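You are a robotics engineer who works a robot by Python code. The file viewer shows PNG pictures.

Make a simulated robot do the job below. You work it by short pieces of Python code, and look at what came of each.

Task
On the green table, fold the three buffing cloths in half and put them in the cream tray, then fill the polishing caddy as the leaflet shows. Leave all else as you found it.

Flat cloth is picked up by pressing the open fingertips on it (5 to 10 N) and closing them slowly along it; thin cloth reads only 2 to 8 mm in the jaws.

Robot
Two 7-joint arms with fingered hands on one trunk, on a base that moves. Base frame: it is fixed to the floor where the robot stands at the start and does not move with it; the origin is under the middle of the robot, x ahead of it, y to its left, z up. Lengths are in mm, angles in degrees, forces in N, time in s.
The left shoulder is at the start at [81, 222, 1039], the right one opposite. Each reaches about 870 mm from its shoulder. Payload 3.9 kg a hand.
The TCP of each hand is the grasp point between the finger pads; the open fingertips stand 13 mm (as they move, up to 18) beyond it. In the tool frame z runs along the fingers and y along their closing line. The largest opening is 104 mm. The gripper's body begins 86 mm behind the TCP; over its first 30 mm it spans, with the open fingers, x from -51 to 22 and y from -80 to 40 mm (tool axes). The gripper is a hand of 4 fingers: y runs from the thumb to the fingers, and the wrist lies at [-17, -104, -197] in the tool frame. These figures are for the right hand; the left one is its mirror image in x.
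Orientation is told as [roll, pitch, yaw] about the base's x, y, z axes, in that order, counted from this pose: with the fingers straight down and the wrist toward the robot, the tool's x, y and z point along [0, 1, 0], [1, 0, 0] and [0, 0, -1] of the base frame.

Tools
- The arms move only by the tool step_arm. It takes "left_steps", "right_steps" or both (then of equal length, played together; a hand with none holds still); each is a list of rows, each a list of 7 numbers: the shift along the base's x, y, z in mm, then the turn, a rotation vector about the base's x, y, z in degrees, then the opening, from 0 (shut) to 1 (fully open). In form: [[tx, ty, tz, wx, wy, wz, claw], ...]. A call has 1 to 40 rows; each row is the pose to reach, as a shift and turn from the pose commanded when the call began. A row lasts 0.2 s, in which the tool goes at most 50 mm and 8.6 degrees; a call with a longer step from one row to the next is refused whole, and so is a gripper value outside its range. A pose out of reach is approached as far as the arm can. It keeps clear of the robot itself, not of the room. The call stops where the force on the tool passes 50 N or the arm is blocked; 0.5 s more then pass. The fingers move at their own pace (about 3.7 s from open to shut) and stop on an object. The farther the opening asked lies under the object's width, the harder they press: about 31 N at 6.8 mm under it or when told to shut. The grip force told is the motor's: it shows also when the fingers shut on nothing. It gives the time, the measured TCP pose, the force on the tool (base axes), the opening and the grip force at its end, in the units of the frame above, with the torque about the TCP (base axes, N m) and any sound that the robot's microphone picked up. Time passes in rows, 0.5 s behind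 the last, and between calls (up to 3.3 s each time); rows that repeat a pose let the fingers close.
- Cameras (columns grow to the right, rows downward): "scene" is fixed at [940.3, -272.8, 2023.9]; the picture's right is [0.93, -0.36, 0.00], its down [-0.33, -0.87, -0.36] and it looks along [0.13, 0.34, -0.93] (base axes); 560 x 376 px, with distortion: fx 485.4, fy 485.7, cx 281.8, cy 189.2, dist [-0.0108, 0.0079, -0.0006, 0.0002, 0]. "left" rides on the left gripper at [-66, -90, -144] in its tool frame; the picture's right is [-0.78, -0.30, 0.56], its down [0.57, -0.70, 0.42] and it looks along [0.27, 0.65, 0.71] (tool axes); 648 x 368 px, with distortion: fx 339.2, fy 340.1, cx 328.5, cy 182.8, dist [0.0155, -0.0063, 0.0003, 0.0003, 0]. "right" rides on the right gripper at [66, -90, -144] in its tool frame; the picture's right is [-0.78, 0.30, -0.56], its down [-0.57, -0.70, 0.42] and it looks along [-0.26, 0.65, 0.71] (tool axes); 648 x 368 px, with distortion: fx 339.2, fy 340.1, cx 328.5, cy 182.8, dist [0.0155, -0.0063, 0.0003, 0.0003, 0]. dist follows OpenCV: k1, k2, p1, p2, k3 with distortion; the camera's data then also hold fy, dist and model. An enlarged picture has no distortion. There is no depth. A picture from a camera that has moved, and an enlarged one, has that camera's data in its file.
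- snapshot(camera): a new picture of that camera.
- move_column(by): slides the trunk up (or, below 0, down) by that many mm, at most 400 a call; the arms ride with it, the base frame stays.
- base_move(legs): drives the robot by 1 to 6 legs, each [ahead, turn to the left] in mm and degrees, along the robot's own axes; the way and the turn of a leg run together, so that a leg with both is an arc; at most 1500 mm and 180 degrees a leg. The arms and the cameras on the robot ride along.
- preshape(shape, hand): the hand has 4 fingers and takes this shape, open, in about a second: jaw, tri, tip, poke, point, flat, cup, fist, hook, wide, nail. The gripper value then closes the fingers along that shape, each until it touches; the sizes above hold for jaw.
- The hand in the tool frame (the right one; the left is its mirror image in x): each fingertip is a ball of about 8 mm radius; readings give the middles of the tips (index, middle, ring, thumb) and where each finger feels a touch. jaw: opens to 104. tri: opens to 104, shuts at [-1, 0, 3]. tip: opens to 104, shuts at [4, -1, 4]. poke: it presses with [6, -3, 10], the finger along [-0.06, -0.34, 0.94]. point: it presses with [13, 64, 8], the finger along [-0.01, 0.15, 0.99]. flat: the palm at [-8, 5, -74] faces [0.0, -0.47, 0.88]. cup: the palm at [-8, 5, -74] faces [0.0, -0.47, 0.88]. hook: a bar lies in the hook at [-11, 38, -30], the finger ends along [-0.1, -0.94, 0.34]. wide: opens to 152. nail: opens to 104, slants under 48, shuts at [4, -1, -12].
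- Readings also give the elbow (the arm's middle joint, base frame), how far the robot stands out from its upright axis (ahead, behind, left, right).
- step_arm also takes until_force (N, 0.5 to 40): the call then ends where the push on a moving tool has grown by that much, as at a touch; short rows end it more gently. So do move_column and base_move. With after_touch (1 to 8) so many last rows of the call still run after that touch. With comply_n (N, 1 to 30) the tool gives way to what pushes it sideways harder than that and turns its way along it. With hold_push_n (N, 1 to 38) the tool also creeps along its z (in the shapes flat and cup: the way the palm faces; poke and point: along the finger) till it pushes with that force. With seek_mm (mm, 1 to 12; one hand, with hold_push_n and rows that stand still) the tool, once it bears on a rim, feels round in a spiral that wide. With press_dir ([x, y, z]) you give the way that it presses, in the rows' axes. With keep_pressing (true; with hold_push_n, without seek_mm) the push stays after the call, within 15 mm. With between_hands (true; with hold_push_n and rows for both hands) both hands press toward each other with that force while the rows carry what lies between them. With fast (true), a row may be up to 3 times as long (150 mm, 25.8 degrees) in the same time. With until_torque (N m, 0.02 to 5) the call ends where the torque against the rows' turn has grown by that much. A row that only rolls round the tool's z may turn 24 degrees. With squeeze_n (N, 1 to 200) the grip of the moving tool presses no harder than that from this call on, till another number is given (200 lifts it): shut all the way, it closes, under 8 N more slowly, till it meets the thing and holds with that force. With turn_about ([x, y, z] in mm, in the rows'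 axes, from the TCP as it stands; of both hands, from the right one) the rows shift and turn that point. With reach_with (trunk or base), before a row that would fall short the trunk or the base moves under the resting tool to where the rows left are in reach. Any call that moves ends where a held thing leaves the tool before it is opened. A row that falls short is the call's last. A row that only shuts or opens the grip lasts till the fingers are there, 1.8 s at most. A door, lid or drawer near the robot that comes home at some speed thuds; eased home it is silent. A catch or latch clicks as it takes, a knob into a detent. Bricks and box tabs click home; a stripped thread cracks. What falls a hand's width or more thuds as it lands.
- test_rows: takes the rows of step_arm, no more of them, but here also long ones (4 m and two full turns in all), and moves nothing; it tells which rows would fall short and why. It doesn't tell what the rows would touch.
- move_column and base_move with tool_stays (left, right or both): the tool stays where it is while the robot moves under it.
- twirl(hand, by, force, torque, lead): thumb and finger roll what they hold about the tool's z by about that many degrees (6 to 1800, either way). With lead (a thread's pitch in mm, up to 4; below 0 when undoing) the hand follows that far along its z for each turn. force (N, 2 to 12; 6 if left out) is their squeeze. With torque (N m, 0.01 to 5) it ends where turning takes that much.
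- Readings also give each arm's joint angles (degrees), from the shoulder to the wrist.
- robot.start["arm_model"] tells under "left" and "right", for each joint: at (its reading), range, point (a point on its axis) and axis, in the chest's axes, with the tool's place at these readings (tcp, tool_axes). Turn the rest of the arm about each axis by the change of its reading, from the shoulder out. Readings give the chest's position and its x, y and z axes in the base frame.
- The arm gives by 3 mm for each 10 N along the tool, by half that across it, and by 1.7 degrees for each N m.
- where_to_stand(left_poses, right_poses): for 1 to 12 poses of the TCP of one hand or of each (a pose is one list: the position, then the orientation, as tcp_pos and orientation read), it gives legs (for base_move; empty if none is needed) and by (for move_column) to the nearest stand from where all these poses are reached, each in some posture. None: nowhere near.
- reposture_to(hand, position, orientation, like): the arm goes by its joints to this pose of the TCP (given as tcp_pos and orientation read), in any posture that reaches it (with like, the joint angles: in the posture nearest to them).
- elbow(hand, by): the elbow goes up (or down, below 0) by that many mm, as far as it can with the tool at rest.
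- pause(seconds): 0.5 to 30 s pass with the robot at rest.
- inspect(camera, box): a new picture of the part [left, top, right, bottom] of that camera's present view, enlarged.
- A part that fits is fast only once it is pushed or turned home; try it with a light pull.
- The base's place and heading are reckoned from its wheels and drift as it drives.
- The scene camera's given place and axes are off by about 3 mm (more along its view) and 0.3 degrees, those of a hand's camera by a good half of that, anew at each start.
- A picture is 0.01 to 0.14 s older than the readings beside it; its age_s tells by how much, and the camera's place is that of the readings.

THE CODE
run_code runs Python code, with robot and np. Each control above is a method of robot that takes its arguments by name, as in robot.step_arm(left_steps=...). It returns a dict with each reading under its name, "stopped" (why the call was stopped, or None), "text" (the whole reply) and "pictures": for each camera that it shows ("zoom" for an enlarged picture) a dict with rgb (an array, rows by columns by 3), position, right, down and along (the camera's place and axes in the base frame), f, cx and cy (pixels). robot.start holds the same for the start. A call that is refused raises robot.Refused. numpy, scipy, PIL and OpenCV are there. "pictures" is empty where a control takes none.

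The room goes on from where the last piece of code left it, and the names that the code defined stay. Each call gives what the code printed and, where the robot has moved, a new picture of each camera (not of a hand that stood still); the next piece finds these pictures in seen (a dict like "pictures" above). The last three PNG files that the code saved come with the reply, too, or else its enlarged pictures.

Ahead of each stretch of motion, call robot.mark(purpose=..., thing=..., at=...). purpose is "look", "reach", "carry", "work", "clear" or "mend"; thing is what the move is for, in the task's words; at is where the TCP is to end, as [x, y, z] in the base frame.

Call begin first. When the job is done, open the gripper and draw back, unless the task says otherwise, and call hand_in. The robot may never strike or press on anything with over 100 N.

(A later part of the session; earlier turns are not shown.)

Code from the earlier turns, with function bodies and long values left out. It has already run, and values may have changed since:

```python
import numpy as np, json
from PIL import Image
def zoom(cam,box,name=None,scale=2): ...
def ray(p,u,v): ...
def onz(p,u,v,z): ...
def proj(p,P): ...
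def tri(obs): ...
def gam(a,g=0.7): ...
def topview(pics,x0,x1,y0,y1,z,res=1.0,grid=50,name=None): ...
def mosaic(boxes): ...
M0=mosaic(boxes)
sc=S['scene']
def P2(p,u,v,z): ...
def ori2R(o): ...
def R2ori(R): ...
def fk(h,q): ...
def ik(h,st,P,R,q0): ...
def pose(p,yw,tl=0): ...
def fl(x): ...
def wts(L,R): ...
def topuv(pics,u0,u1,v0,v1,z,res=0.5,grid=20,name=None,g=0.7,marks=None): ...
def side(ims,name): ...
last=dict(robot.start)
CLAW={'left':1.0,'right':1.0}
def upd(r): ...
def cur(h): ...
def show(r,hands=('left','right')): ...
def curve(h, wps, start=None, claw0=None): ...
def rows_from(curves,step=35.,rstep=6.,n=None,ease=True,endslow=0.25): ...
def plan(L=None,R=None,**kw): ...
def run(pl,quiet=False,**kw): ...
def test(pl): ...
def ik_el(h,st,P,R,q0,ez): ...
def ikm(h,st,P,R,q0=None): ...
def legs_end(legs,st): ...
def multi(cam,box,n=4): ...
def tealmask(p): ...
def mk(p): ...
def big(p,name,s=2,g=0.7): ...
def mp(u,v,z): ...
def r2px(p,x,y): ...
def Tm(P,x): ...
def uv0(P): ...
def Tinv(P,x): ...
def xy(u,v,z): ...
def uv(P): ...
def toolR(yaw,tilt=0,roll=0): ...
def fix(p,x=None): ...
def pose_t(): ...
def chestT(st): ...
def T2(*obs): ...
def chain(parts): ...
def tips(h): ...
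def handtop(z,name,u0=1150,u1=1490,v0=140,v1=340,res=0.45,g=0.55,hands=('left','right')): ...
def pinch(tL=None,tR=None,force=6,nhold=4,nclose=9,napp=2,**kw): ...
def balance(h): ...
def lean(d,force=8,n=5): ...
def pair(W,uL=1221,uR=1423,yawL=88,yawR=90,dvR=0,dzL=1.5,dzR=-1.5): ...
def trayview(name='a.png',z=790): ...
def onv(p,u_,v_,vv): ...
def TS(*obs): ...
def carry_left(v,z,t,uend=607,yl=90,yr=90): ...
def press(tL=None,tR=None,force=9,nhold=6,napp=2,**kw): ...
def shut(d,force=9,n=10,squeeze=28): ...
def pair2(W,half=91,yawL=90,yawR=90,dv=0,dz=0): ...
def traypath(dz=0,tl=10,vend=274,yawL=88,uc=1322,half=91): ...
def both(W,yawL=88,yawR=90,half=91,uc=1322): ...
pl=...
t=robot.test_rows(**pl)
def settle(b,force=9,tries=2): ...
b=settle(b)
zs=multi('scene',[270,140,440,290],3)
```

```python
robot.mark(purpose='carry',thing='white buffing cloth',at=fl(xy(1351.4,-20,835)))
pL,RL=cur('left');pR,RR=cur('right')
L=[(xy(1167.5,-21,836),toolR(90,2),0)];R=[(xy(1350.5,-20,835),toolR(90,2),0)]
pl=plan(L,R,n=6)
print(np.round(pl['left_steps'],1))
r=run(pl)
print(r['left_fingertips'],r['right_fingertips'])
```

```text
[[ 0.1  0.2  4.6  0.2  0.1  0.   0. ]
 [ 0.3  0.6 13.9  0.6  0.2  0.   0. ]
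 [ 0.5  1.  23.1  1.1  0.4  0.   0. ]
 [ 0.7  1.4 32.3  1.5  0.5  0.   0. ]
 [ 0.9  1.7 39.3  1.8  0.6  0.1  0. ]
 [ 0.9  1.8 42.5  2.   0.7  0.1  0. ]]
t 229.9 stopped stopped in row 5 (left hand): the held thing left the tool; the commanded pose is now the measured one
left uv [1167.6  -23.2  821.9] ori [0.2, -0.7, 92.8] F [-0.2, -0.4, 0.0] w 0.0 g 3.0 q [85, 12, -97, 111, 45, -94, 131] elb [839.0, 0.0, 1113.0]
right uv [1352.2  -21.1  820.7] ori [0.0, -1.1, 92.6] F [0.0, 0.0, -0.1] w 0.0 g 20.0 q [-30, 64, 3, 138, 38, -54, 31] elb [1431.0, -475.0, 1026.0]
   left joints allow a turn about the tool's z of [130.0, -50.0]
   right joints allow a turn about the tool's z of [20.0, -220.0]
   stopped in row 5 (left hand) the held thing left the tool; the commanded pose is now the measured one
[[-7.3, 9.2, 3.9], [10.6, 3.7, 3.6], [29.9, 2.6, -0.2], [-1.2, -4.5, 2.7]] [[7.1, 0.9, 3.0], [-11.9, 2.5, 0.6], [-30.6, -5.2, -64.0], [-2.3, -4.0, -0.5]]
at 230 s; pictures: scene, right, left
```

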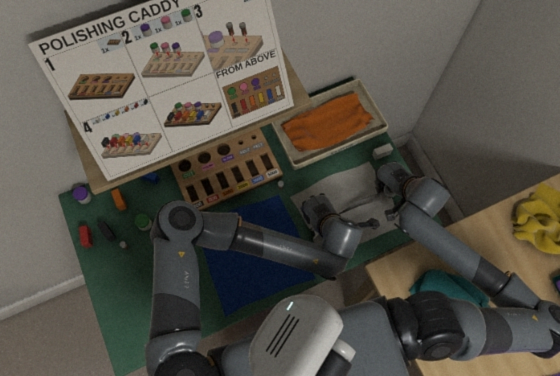

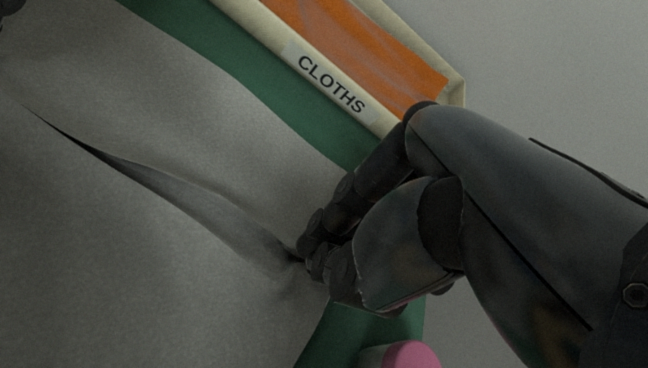

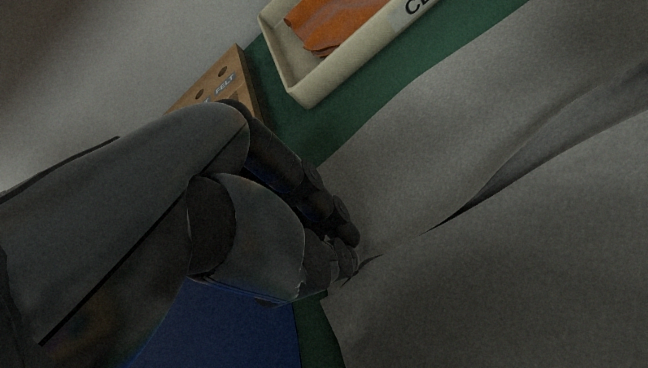

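```python
zoom('right',[200,150,420,330],'a.png',4)
zoom('left',[260,180,480,350],'b.png',4)
ps=handtop(786,'c.png',1110,1420,-160,130,0.45)
```

```text
at 230 s; pictures: c.png
```

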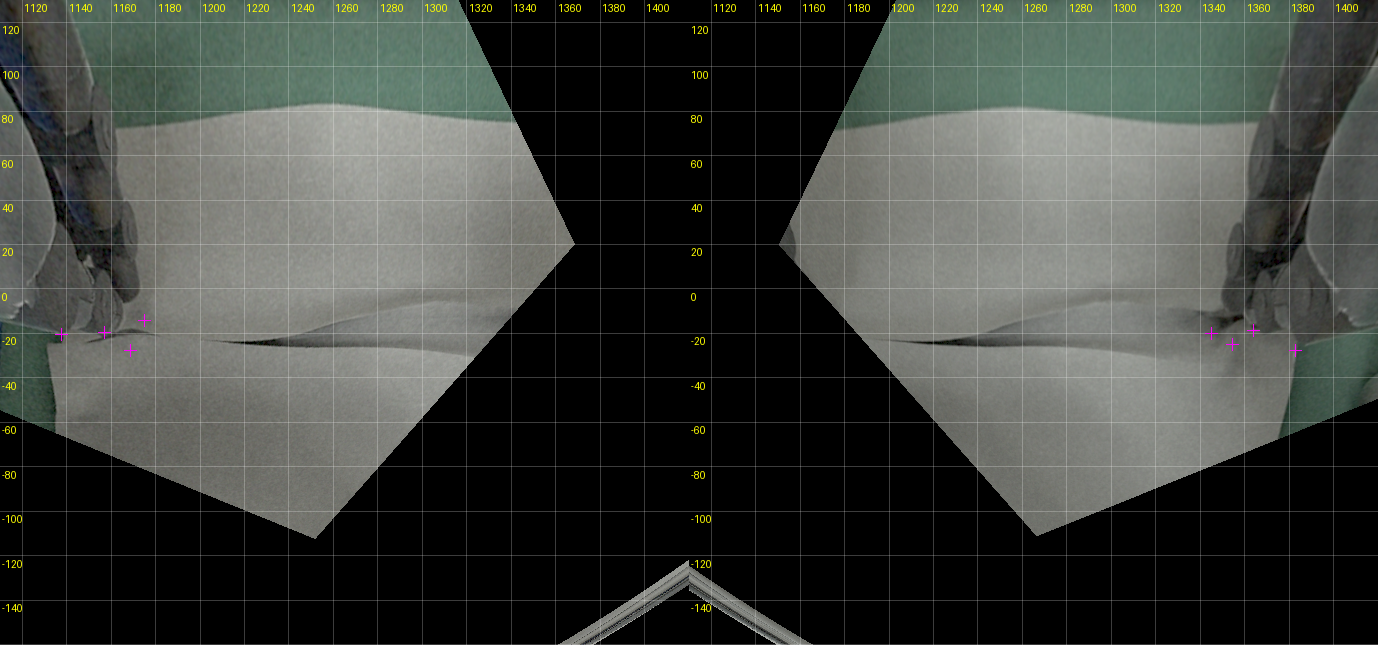

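```python
zr=multi('right',[120,110,420,340],2); zl=multi('left',[240,130,560,360],2)
Image.fromarray(gam(zr['rgb'],0.55)).resize((1200,920),Image.LANCZOS).save('a.png')
Image.fromarray(gam(zl['rgb'],0.55)).resize((1200,862),Image.LANCZOS).save('b.png')
zs=multi('scene',[270,140,430,270],3)
Image.fromarray(gam(zs['rgb'],0.6)).resize((1120,910),Image.LANCZOS).save('c.png')
```

```text
at 230 s; pictures: a.png, b.png, c.png
```

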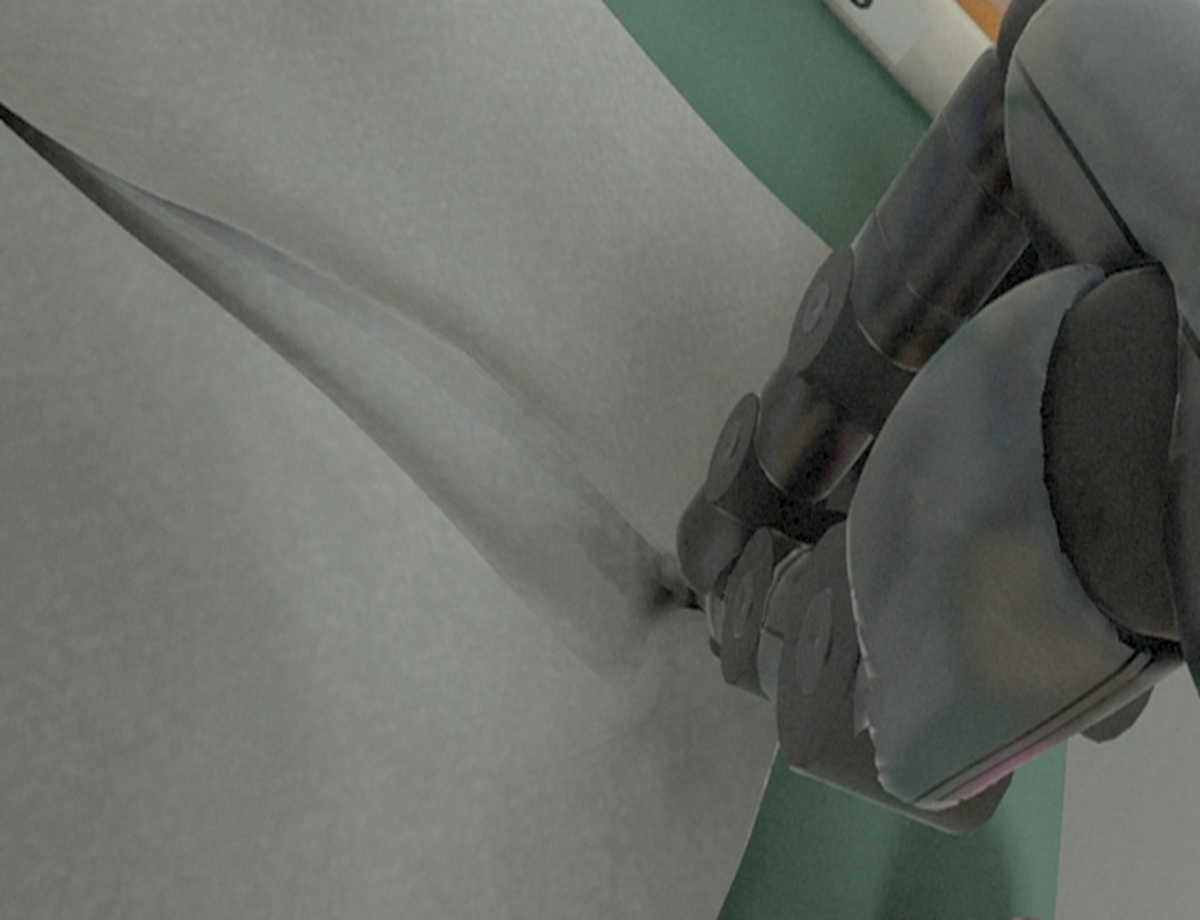

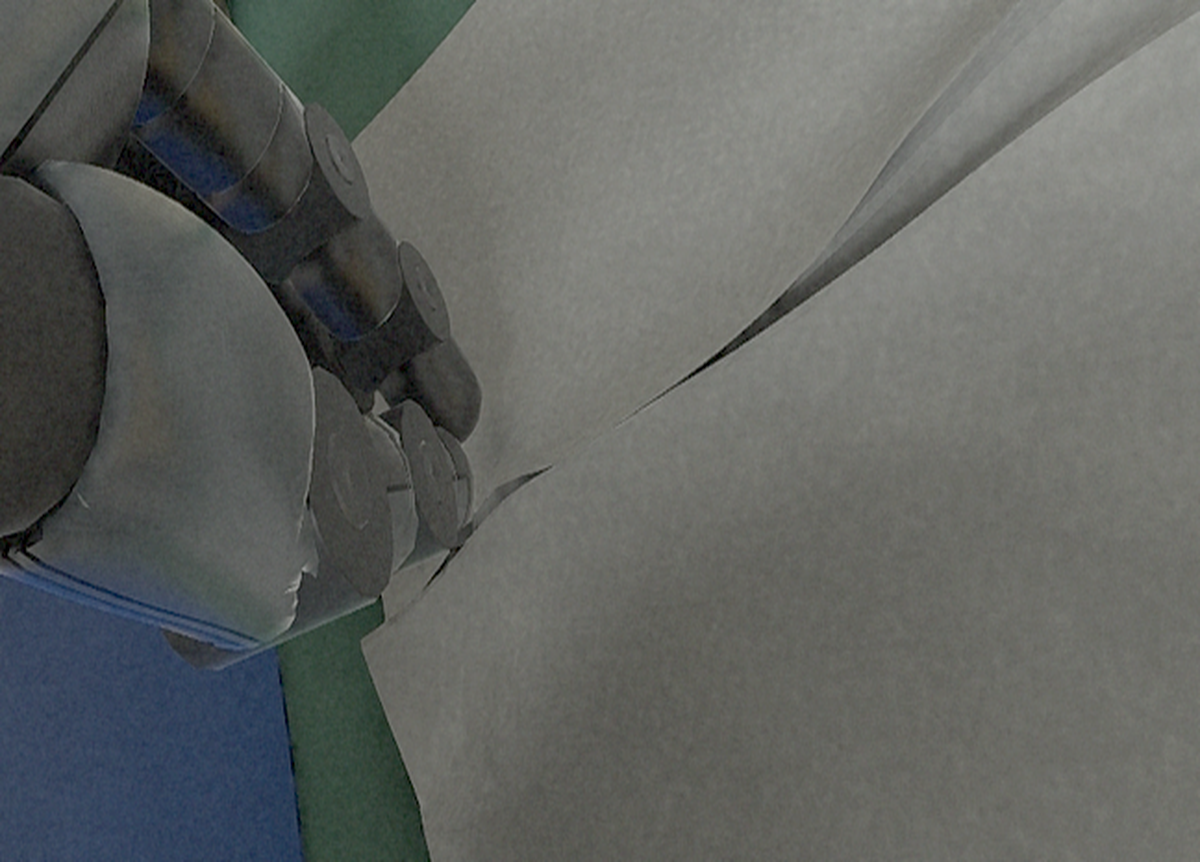

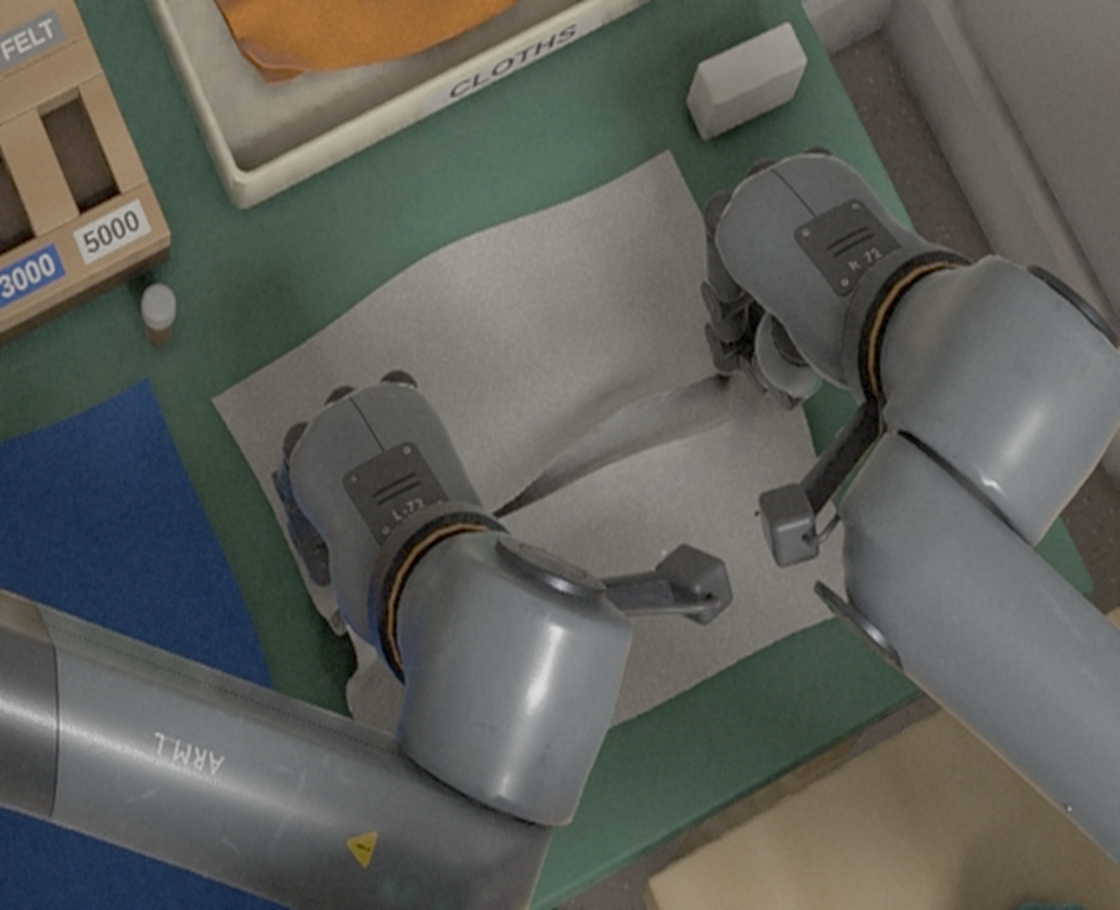

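```python
robot.mark(purpose='mend',thing='white buffing cloth',at=fl(xy(1168,-23,793)))
L=[(xy(1168,-23,820),toolR(90,0),.32),(xy(1168,-23,814),toolR(90,0),.32),(xy(1168,-23,801),toolR(90,0),.32)]
pl=plan(L,None,n=7)
for row in pl['left_steps']: row[6]=0.32
print(np.round(pl['left_steps'],1))
r=run(pl)
b=press(tL=xy(1168,-23,795),force=9)
b=settle(b)
print(b, last['right_grasp_force'])
zl=multi('left',[240,130,560,360],2)
Image.fromarray(gam(zl['rgb'],0.55)).resize((1200,862),Image.LANCZOS).save('b.png')
```

```text
[[  0.2   0.1  -0.3  -0.3  -0.1   0.1   0.3]
 [  0.3   0.2  -3.6  -0.7  -0.2   0.1   0.3]
 [  0.3   0.2  -7.8  -0.7  -0.2   0.1   0.3]
 [  0.3   0.2 -12.   -0.7  -0.2   0.1   0.3]
 [  0.3   0.2 -16.2  -0.7  -0.2   0.1   0.3]
 [  0.3   0.2 -19.4  -0.7  -0.2   0.1   0.3]
 [  0.3   0.2 -20.9  -0.7  -0.2   0.1   0.3]]
t 232.0 stopped None
left uv [1168.   -23.4  801.6] ori [0.0, -0.1, 92.9] F [0.3, -0.2, 0.1] w 30.5 g 0.1 q [83, 11, -99, 109, 44, -92, 131] elb [840.0, -2.0, 1102.0]
   left joints allow a turn about the tool's z of [150.0, -50.0]
t 234.1 stopped None
left uv [1167.6  -22.   793.8] ori [-0.1, -0.5, 93.1] F [-2.6, -0.8, 9.8] w 34.3 g 10.1 q [83, 11, -100, 108, 43, -92, 132] elb [841.0, -3.0, 1096.0]
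   left_mean force [-1.92, -0.59, 10.0]
   left_still pressing with 9
   left_touch [None, None, None, [-4.0, -27.9, 13.4]]
   right_mean force [0.31, -0.02, -0.22]
   left joints allow a turn about the tool's z of [160.0, -50.0]
left tool F [ 2.9 -0.4 -9.7] load centre x,y -8.1 -1.5 [[-9.0, 24.0, 4.2], [10.2, 24.7, 3.3], [30.8, 21.7, 0.8], [-0.3, -24.9, 1.4]]
{'left': (np.float64(-8.136103549127283), np.float64(-1.4668079039077926))} 20.2
at 235 s; pictures: scene, left, b.png
```

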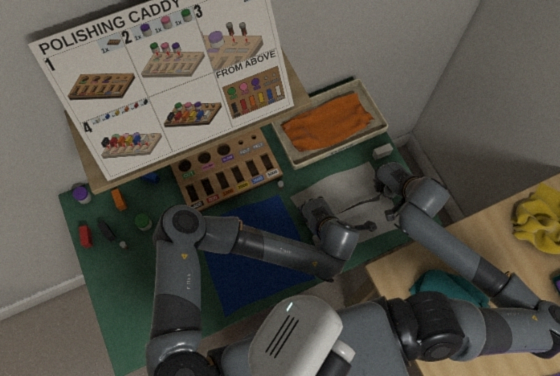

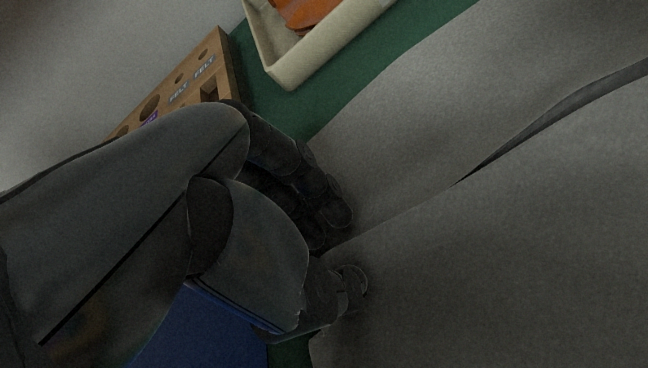

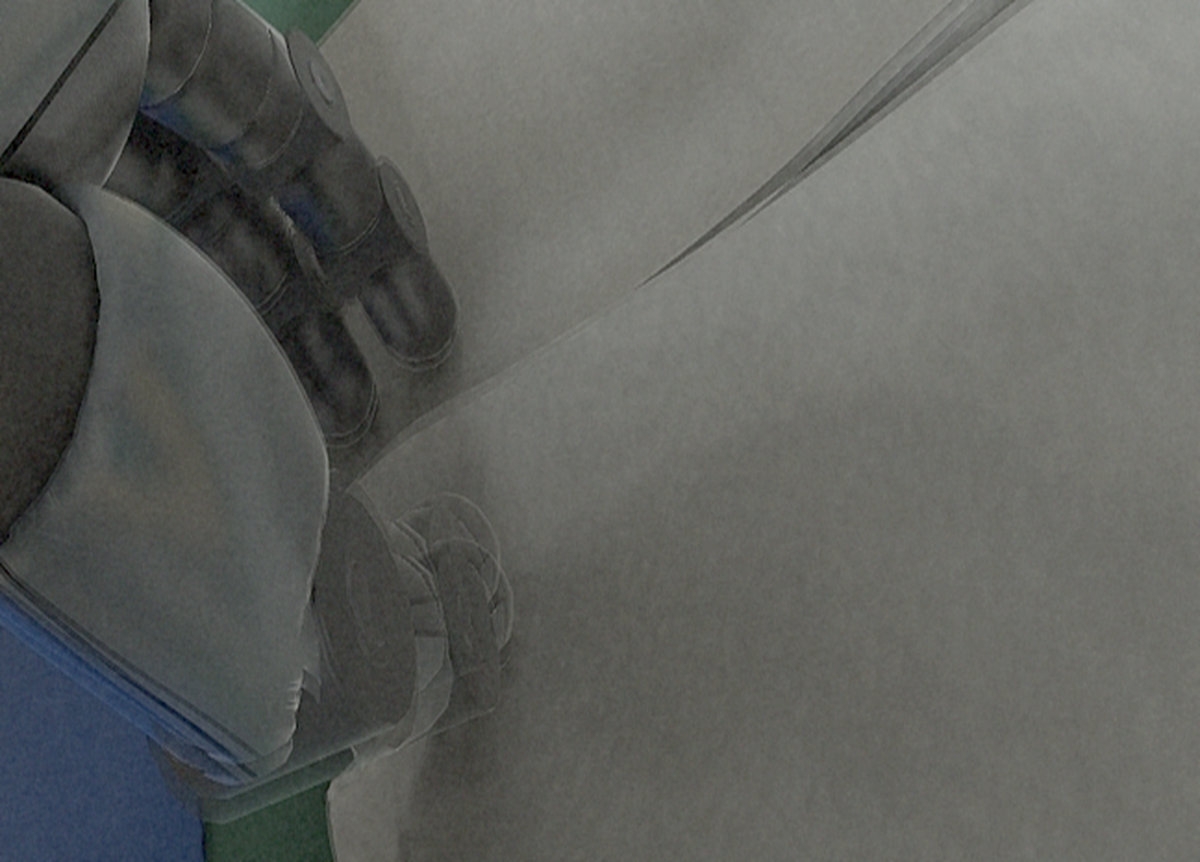

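```python
r=shut({'left':-0.2},force=9,n=8,squeeze=20)
zl=zoom('left',[240,130,560,360],'b.png',2)
print(last['right_grasp_force'])
```

```text
t 237.3 stopped None
left uv [1168.1  -20.6  793.8] ori [-0.2, -0.3, 93.1] F [0.9, 3.1, 11.3] w 8.6 g 20.2 q [82, 11, -100, 108, 42, -92, 131] elb [840.0, -3.0, 1096.0]
   left_mean force [0.4, 3.07, 8.99]
   right_mean force [0.37, 0.12, -0.36]
   left joints allow a turn about the tool's z of [160.0, -50.0]
[[[-8.4, 11.2, 3.1], [10.5, 11.5, 3.8], [30.0, 7.1, -0.8], [-1.7, -2.0, -1.1]]]
11.7
at 237 s; pictures: scene, left, b.png
```

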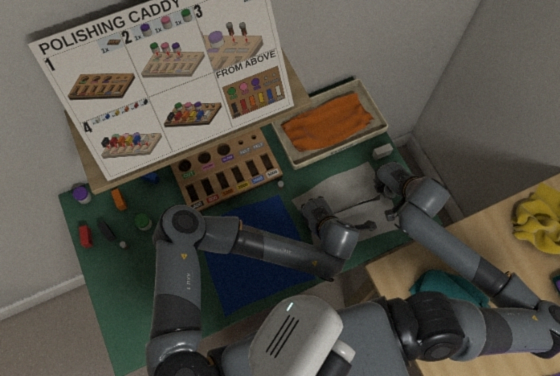

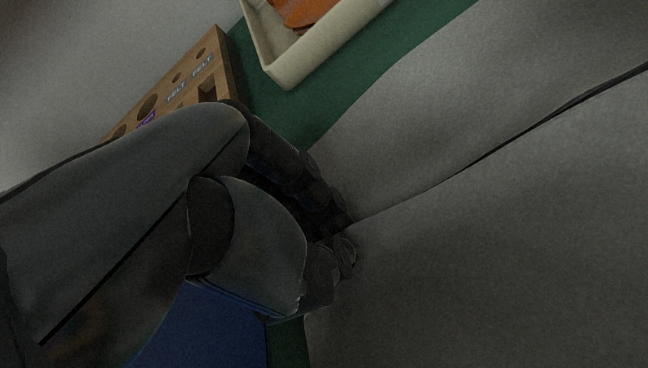

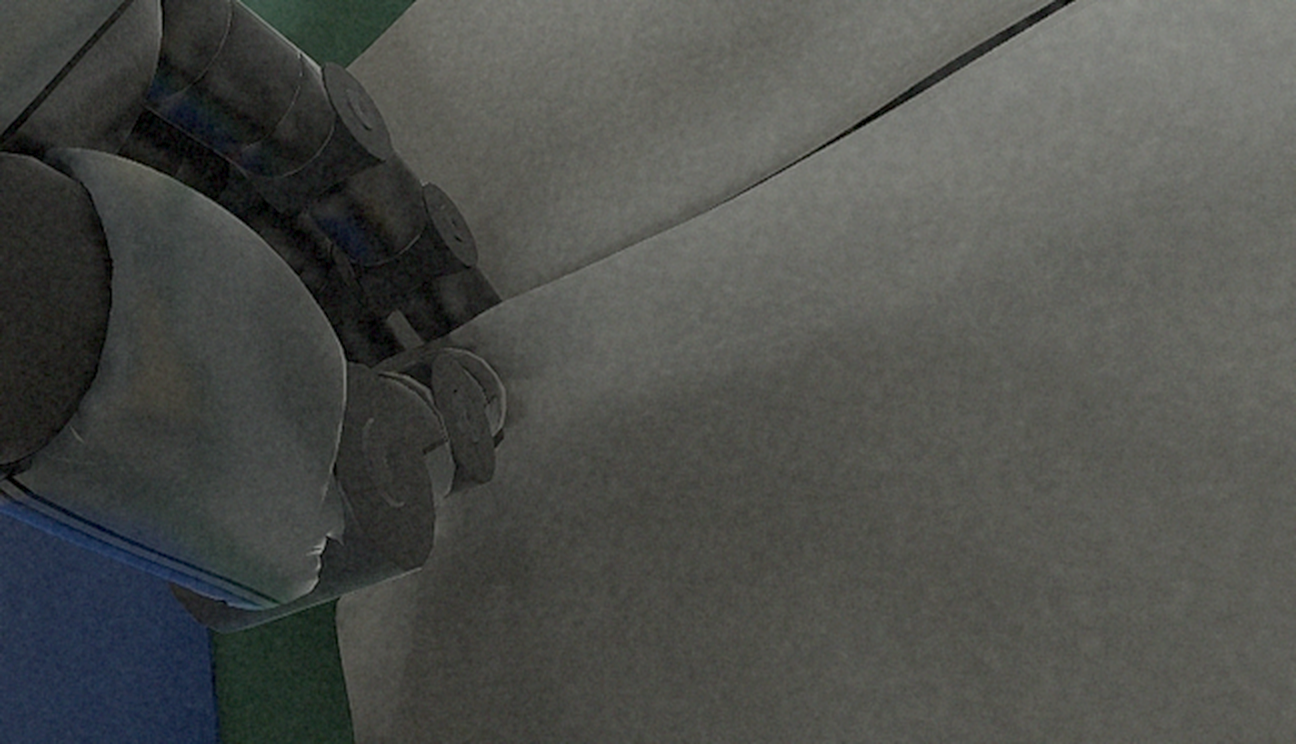

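```python
r=robot.snapshot(camera='right'); upd(r); show(r); print(r.get('right_fingertips'))
zr=zoom('right',[120,110,420,340],'a.png',2)
```

```text
t None stopped None
   taken 
None
at 237 s; pictures: a.png
```

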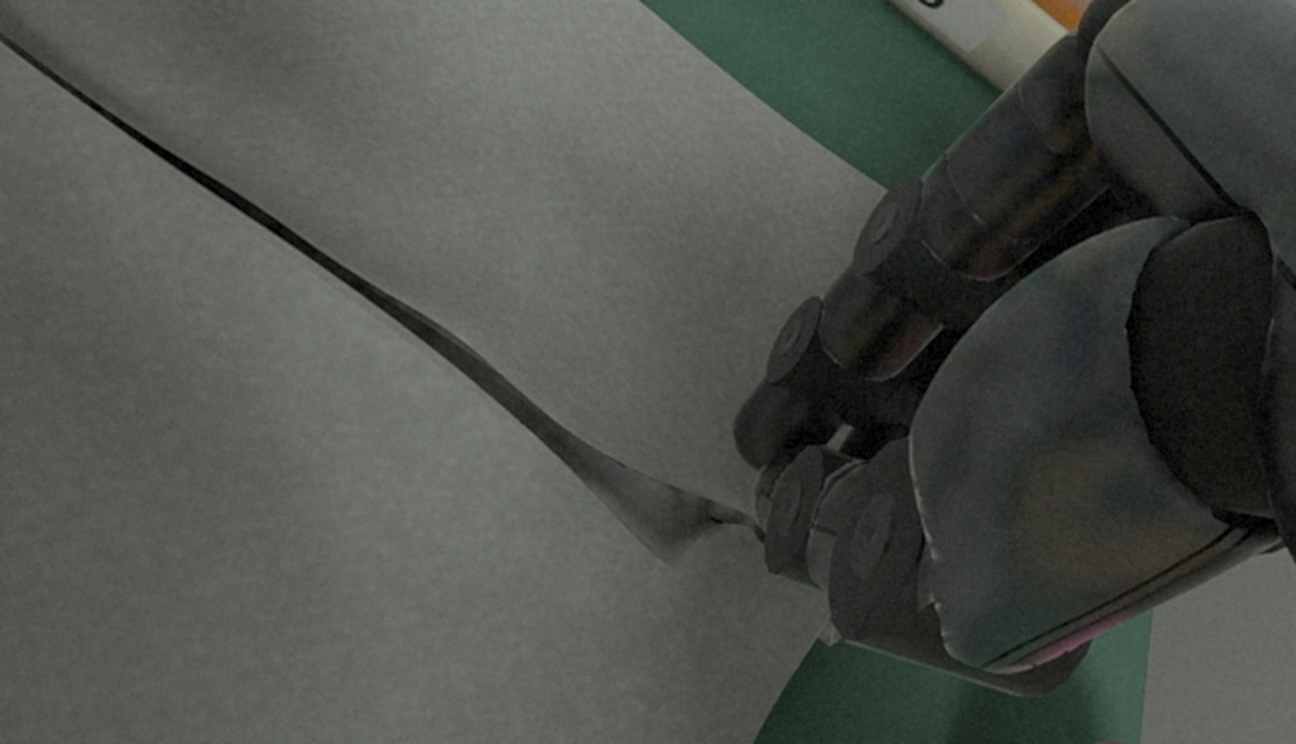

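```python
print(last['right_gripper_width'],last['right_fingertips'],last['right_grasp_force'])
ps=handtop(795,'c.png',1110,1420,-160,130,0.45)
zs=multi('scene',[270,140,430,270],3)
topuv([zs],1110,1420,-160,130,790,0.35,20,'b.png',g=0.6)
```

```text
1.2 [[6.7, 2.7, 2.9], [-10.5, -0.2, 2.0], [-29.5, -5.7, -60.8], [-1.6, -7.1, -0.1]] 11.7
at 237 s; pictures: c.png, b.png
```

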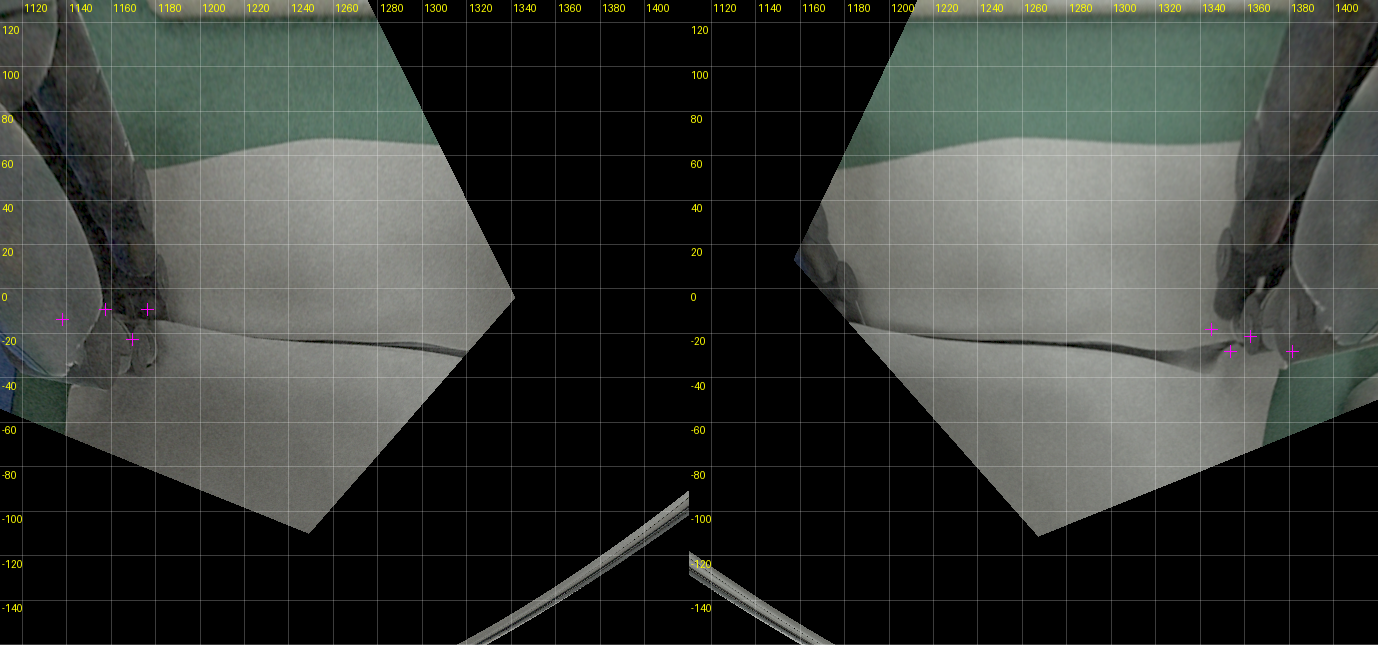

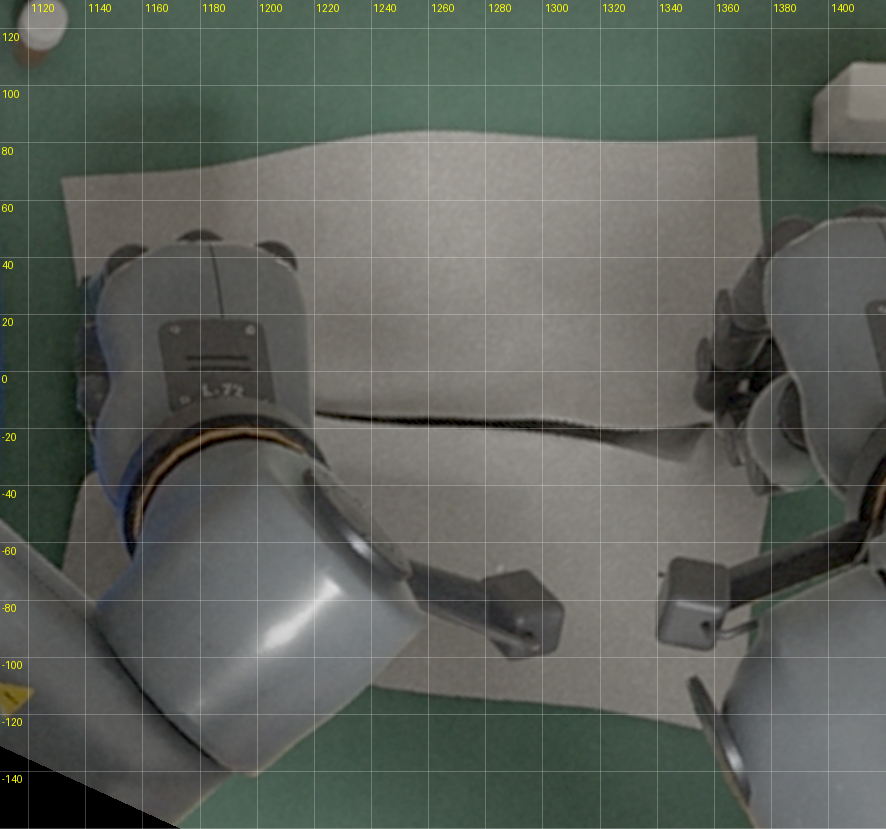

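```python
robot.mark(purpose='mend',thing='white buffing cloth',at=fl(xy(1350,-26,792)))
R=[(xy(1351,-24,819),toolR(90,0),.34),(xy(1350,-26,813),toolR(90,0),.34),(xy(1350,-26,800),toolR(90,0),.34)]
pl=plan(None,R,n=7)
for row in pl['right_steps']: row[6]=0.34
r=run(pl)
b=press(tR=xy(1350,-26,794),force=9)
b=settle(b)
print(b, last['left_grasp_force'],last['left_gripper_width'])
zr=zoom('right',[120,110,420,340],'a.png',2)
```

```text
t 239.2 stopped None
right uv [1349.9  -26.2  800.3] ori [-0.1, -0.2, 93.1] F [0.3, 0.2, 0.0] w 34.3 g 0.2 q [-30, 63, -1, 136, 35, -52, 30] elb [1428.0, -476.0, 1021.0]
   right joints allow a turn about the tool's z of [20.0, -220.0]
t 241.3 stopped None
right uv [1350.   -25.4  794.1] ori [-0.3, 0.0, 93.2] F [0.4, -2.5, 8.6] w 37.2 g 0.1 q [-29, 63, -2, 135, 35, -52, 30] elb [1427.0, -474.0, 1018.0]
   left_mean force [2.07, 3.88, 10.76]
   right_mean force [0.39, -1.9, 10.22]
   right_still pressing with 9
   right joints allow a turn about the tool's z of [20.0, -220.0]
right tool F [ 0.  -2.7 -8.6] load centre x,y -6.6 -27.2 [[9.1, 26.7, 3.2], [-11.3, 26.0, 4.4], [-30.4, -6.5, -53.7], [0.2, -27.4, 2.9]]
t 242.4 stopped None
right uv [1349.6  -23.3  793.9] ori [-0.1, 0.1, 92.9] F [0.8, 2.7, 8.1] w 26.9 g 0.1 q [-28, 63, -2, 135, 34, -52, 30] elb [1427.0, -472.0, 1017.0]
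   right_still pressing with 9
   right joints allow a turn about the tool's z of [20.0, -220.0]
right tool F [-0.6  2.5 -8.1] load centre x,y 0.8 33.4 [[9.0, 23.6, 4.3], [-11.1, 19.9, 2.9], [-30.3, -7.0, -59.9], [0.0, -17.9, 2.5]]
right tool F [-0.6  2.5 -8.1] load centre x,y 0.8 33.4 [[9.0, 23.6, 4.3], [-11.1, 19.9, 2.9], [-30.3, -7.0, -59.9], [0.0, -17.9, 2.5]]
t 243.8 stopped None
right uv [1349.6  -24.8  794.3] ori [-0.1, 0.2, 92.9] F [0.5, -0.4, 9.8] w 37.4 g 0.1 q [-28, 63, -2, 135, 35, -52, 30] elb [1427.0, -472.0, 1017.0]
   right_still pressing with 9
   right joints allow a turn about the tool's z of [20.0, -220.0]
right tool F [-0.2 -0.6 -9.8] load centre x,y -5.0 -1.3 [[9.2, 25.9, 3.8], [-11.7, 26.2, 4.3], [-29.0, -7.0, -54.1], [-0.2, -27.3, 3.0]]
right tool F [-0.2 -0.6 -9.8] load centre x,y -5.0 -1.3 [[9.2, 25.9, 3.8], [-11.7, 26.2, 4.3], [-29.0, -7.0, -54.1], [-0.2, -27.3, 3.0]]
{'right': (np.float64(-5.027322392804217), np.float64(-1.2864899272501404))} 20.1 5.3
at 244 s; pictures: scene, right, left, a.png
```

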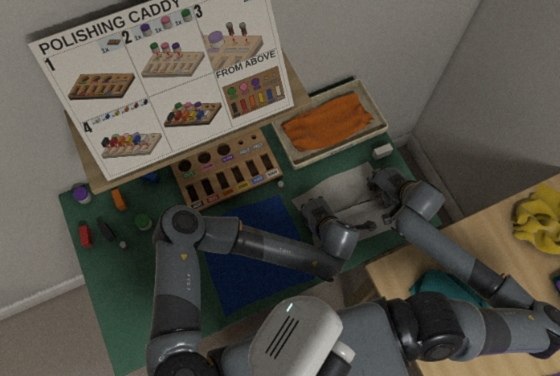

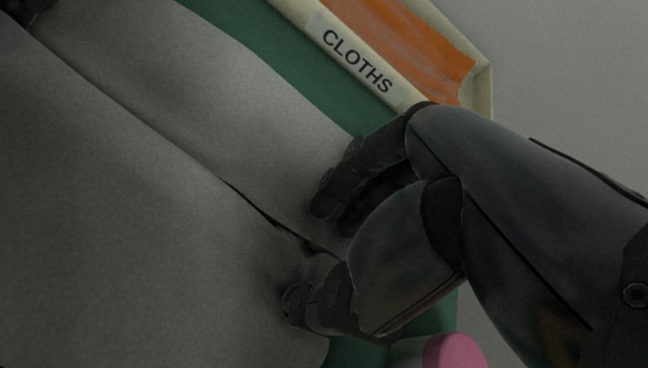

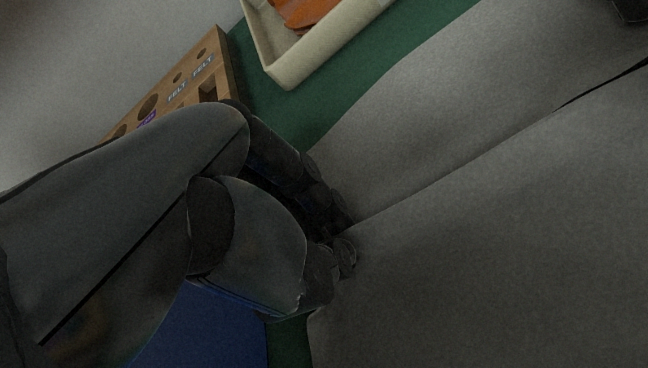

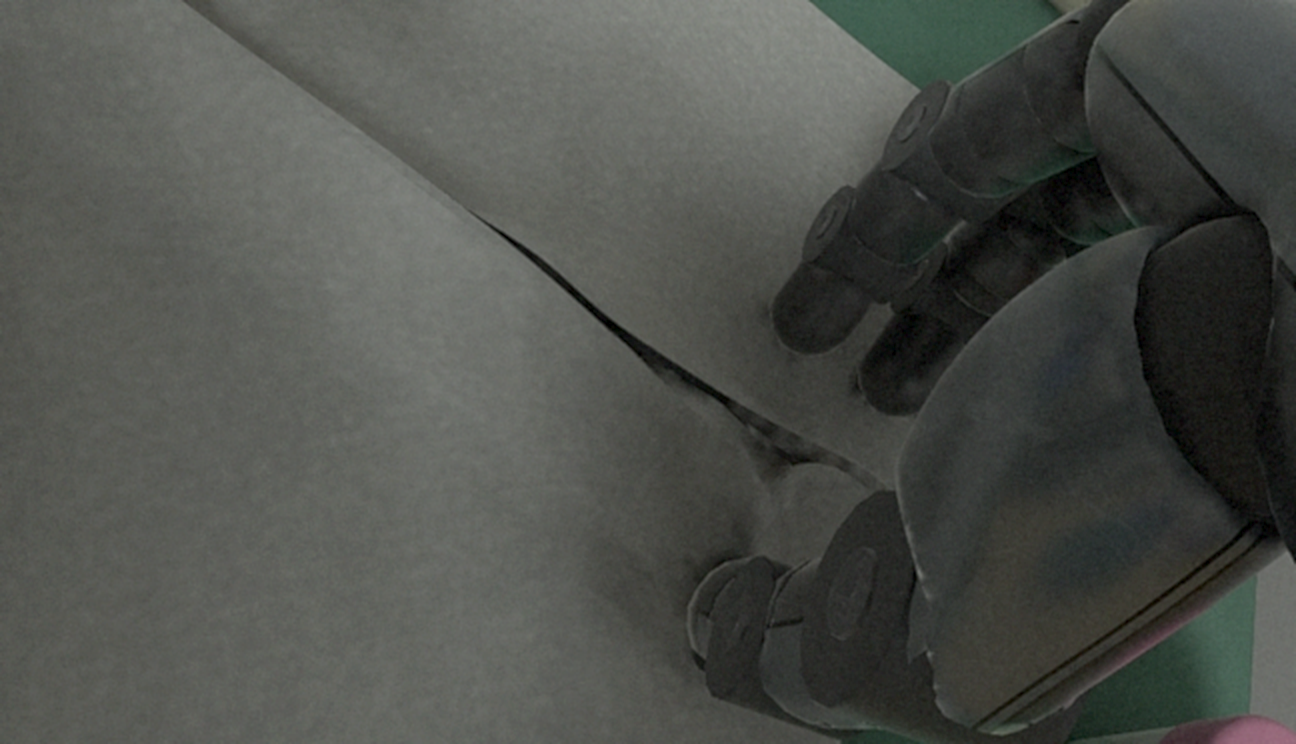

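```python
r=shut({'right':0.0},force=9,n=7,squeeze=20)
if r['right_gripper_width']>2.5:
    robot.mark(purpose='carry',thing='white buffing cloth',at=fl(xy(1350,-20,860)))
    L=[(xy(1168,-20,815),toolR(90,0),0),(xy(1169,-18,861),toolR(90,4),0)];R=[(xy(1350,-23,814),toolR(90,0),0),(xy(1350,-19,859),toolR(90,4),0)]
    r=run(plan(L,R,n=8))
    print(r['left_fingertips'],r['right_fingertips'])
```

```text
t 246.9 stopped None
right uv [1349.4  -24.2  794.1] ori [0.0, -0.4, 93.0] F [-1.0, -0.7, 10.3] w 3.1 g 20.3 q [-29, 62, -2, 135, 34, -52, 30] elb [1426.0, -474.0, 1016.0]
   left_mean force [2.26, 3.61, 10.19]
   right_mean force [-0.14, 1.2, 8.91]
   right joints allow a turn about the tool's z of [20.0, -220.0]
[[[7.6, 5.1, 5.0], [-11.3, 6.8, 0.7], [-29.9, -5.6, -63.4], [-0.9, -9.4, 0.8]]]
t 249.0 stopped None
left uv [1168.2  -19.3  856.1] ori [0.7, -3.5, 92.9] F [-0.2, -0.3, -0.1] w 4.8 g 19.9 q [87, 13, -94, 113, 46, -99, 130] elb [840.0, 2.0, 1126.0]
right uv [1350.8  -20.5  853.6] ori [-0.1, -3.1, 93.1] F [0.2, -0.1, -0.2] w 2.4 g 20.0 q [-32, 64, 9, 141, 41, -55, 30] elb [1430.0, -481.0, 1032.0]
   left joints allow a turn about the tool's z of [100.0, -50.0]
   right joints allow a turn about the tool's z of [20.0, -220.0]
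[[-8.1, 10.4, 4.7], [11.5, 8.4, 4.5], [30.0, 3.8, 0.1], [-1.4, -1.9, 0.4]] [[7.6, 5.1, 5.0], [-11.3, 6.8, 0.7], [-29.9, -5.6, -63.4], [-0.9, -9.4, 0.8]]
at 249 s; pictures: scene, right, left
```

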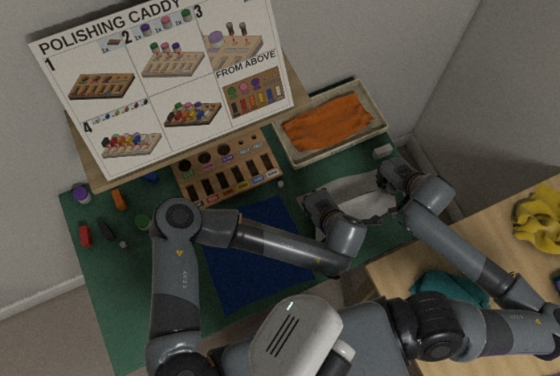

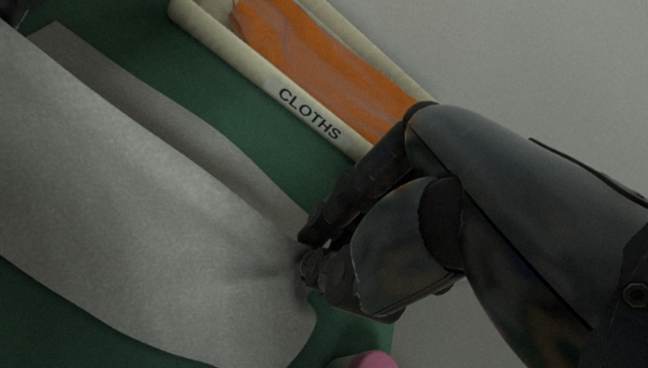

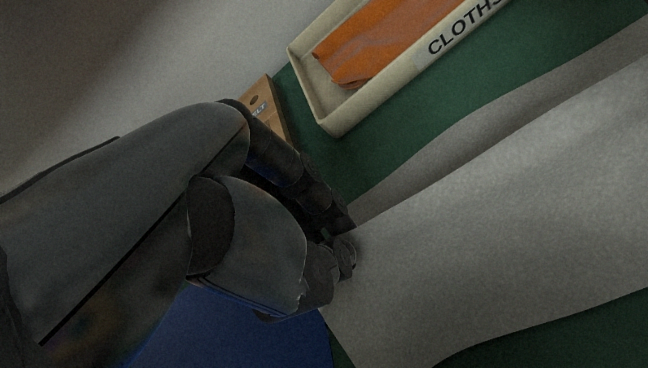

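```python
UC=1327
L1,R1=pair2([(1264,-12,915,10),(1290,35,946,17),(UC-4,95,946,21)],half=91,yawL=89)
L2,R2=traypath(dz=6,uc=UC)
pl=chain([(L1+L2[:1],R1+R2[:1],dict(step=22)),(L2[1:],R2[1:],dict(step=14))])
print(len(pl['left_steps']))
t=test(pl)
```

```text
30
30 rows: every row is in reach
left fingertips at the last pose, as now bent (base frame): [[1261.0, 375.0, 814.0], [1242.0, 373.0, 813.0], [1223.0, 367.0, 816.0], [1255.0, 361.0, 815.0]]
right fingertips at the last pose, as now bent (base frame): [[1427.0, 378.0, 810.0], [1445.0, 380.0, 814.0], [1465.0, 358.0, 876.0], [1435.0, 364.0, 811.0]]
at 249 s; pictures: scene
```

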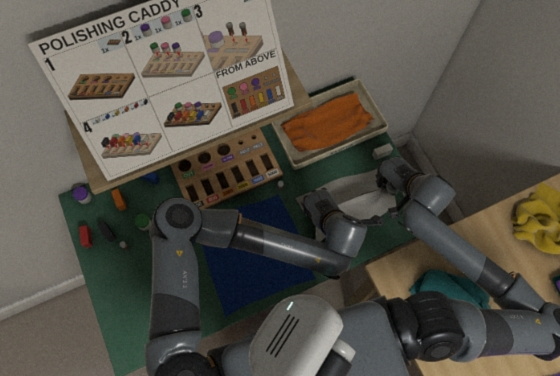

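```python
robot.mark(purpose='carry',thing='white buffing cloth',at=fl(R2[-1][0]))
r=run(pl)
print(r['left_fingertips'],r['right_fingertips'])
ps=handtop(797,'c.png')
```

```text
t 255.7 stopped None
left uv [1237.   273.3  815.6] ori [-0.5, -10.3, 90.9] F [0.3, -0.7, 0.0] w 4.8 g 20.3 q [86, -11, -106, 32, 54, -54, 94] elb [935.0, -59.0, 1082.0]
right uv [1417.9  274.   813.1] ori [-0.2, -10.4, 92.7] F [0.0, -0.3, -0.1] w 2.4 g 20.2 q [40, 59, -47, 78, 53, -35, 24] elb [1426.0, -212.0, 1037.0]
   left joints allow a turn about the tool's z of [50.0, 0.0]
   right joints allow a turn about the tool's z of [20.0, -50.0]
[[-8.1, 10.4, 4.7], [11.5, 8.4, 4.5], [30.0, 3.8, 0.1], [-1.4, -1.9, 0.4]] [[7.6, 5.1, 5.0], [-11.3, 6.8, 0.7], [-29.9, -5.6, -63.4], [-0.9, -9.4, 0.8]]
at 256 s; pictures: scene, right, left, c.png
```

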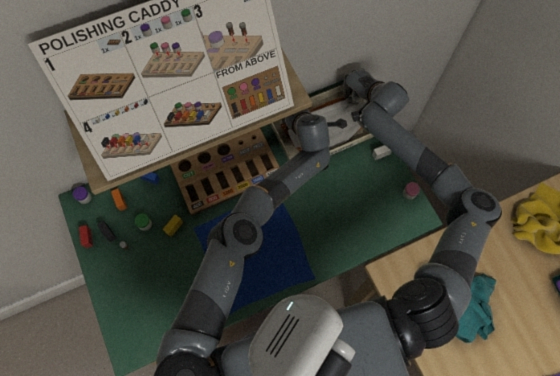

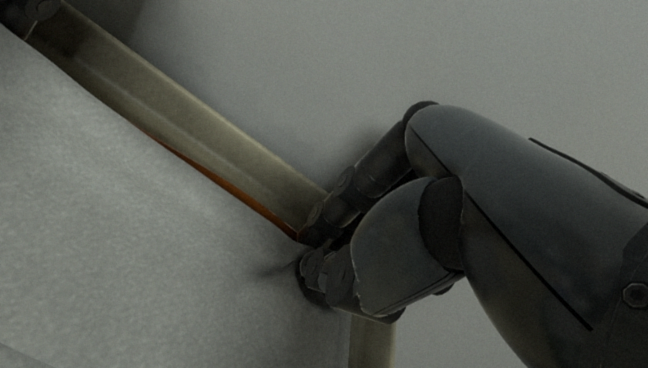

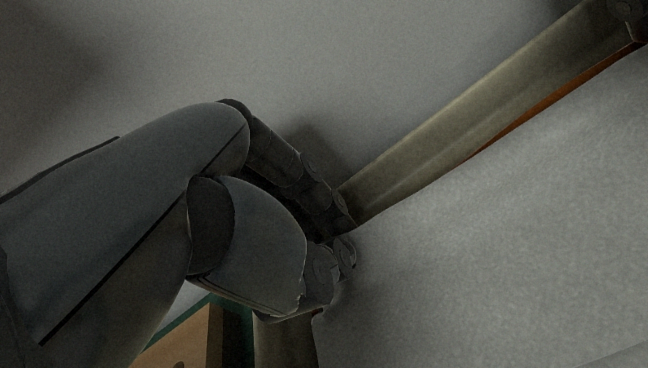

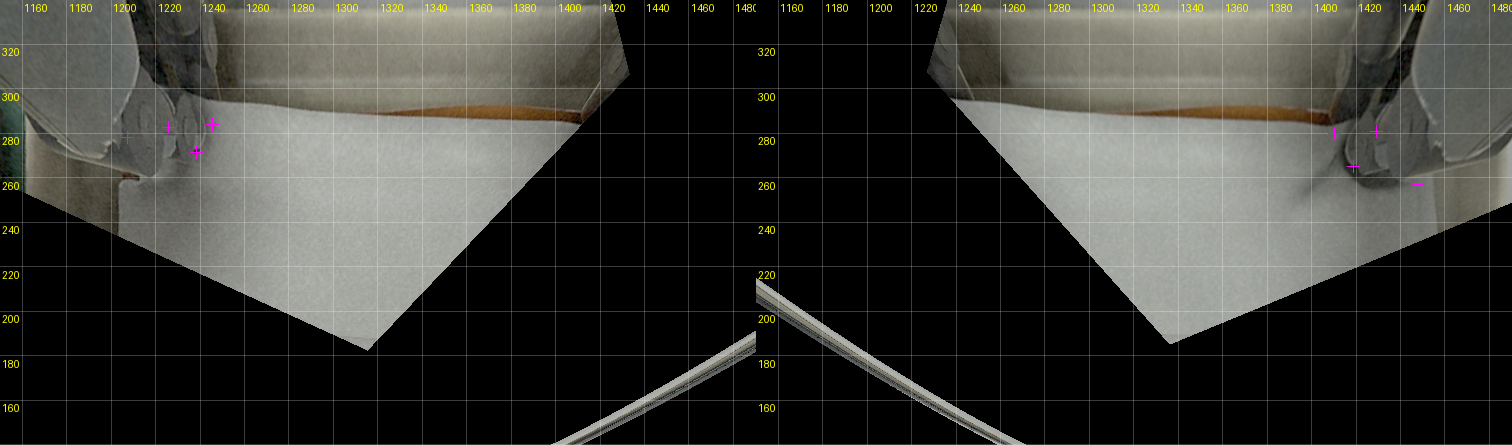

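```python
zs=trayview('a.png',z=797)
zoom('left',[480,250,648,368],'b.png',1)
zoom('right',[0,250,168,368],'c.png',1)
```

```text
at 256 s; pictures: a.png, b.png, c.png
```

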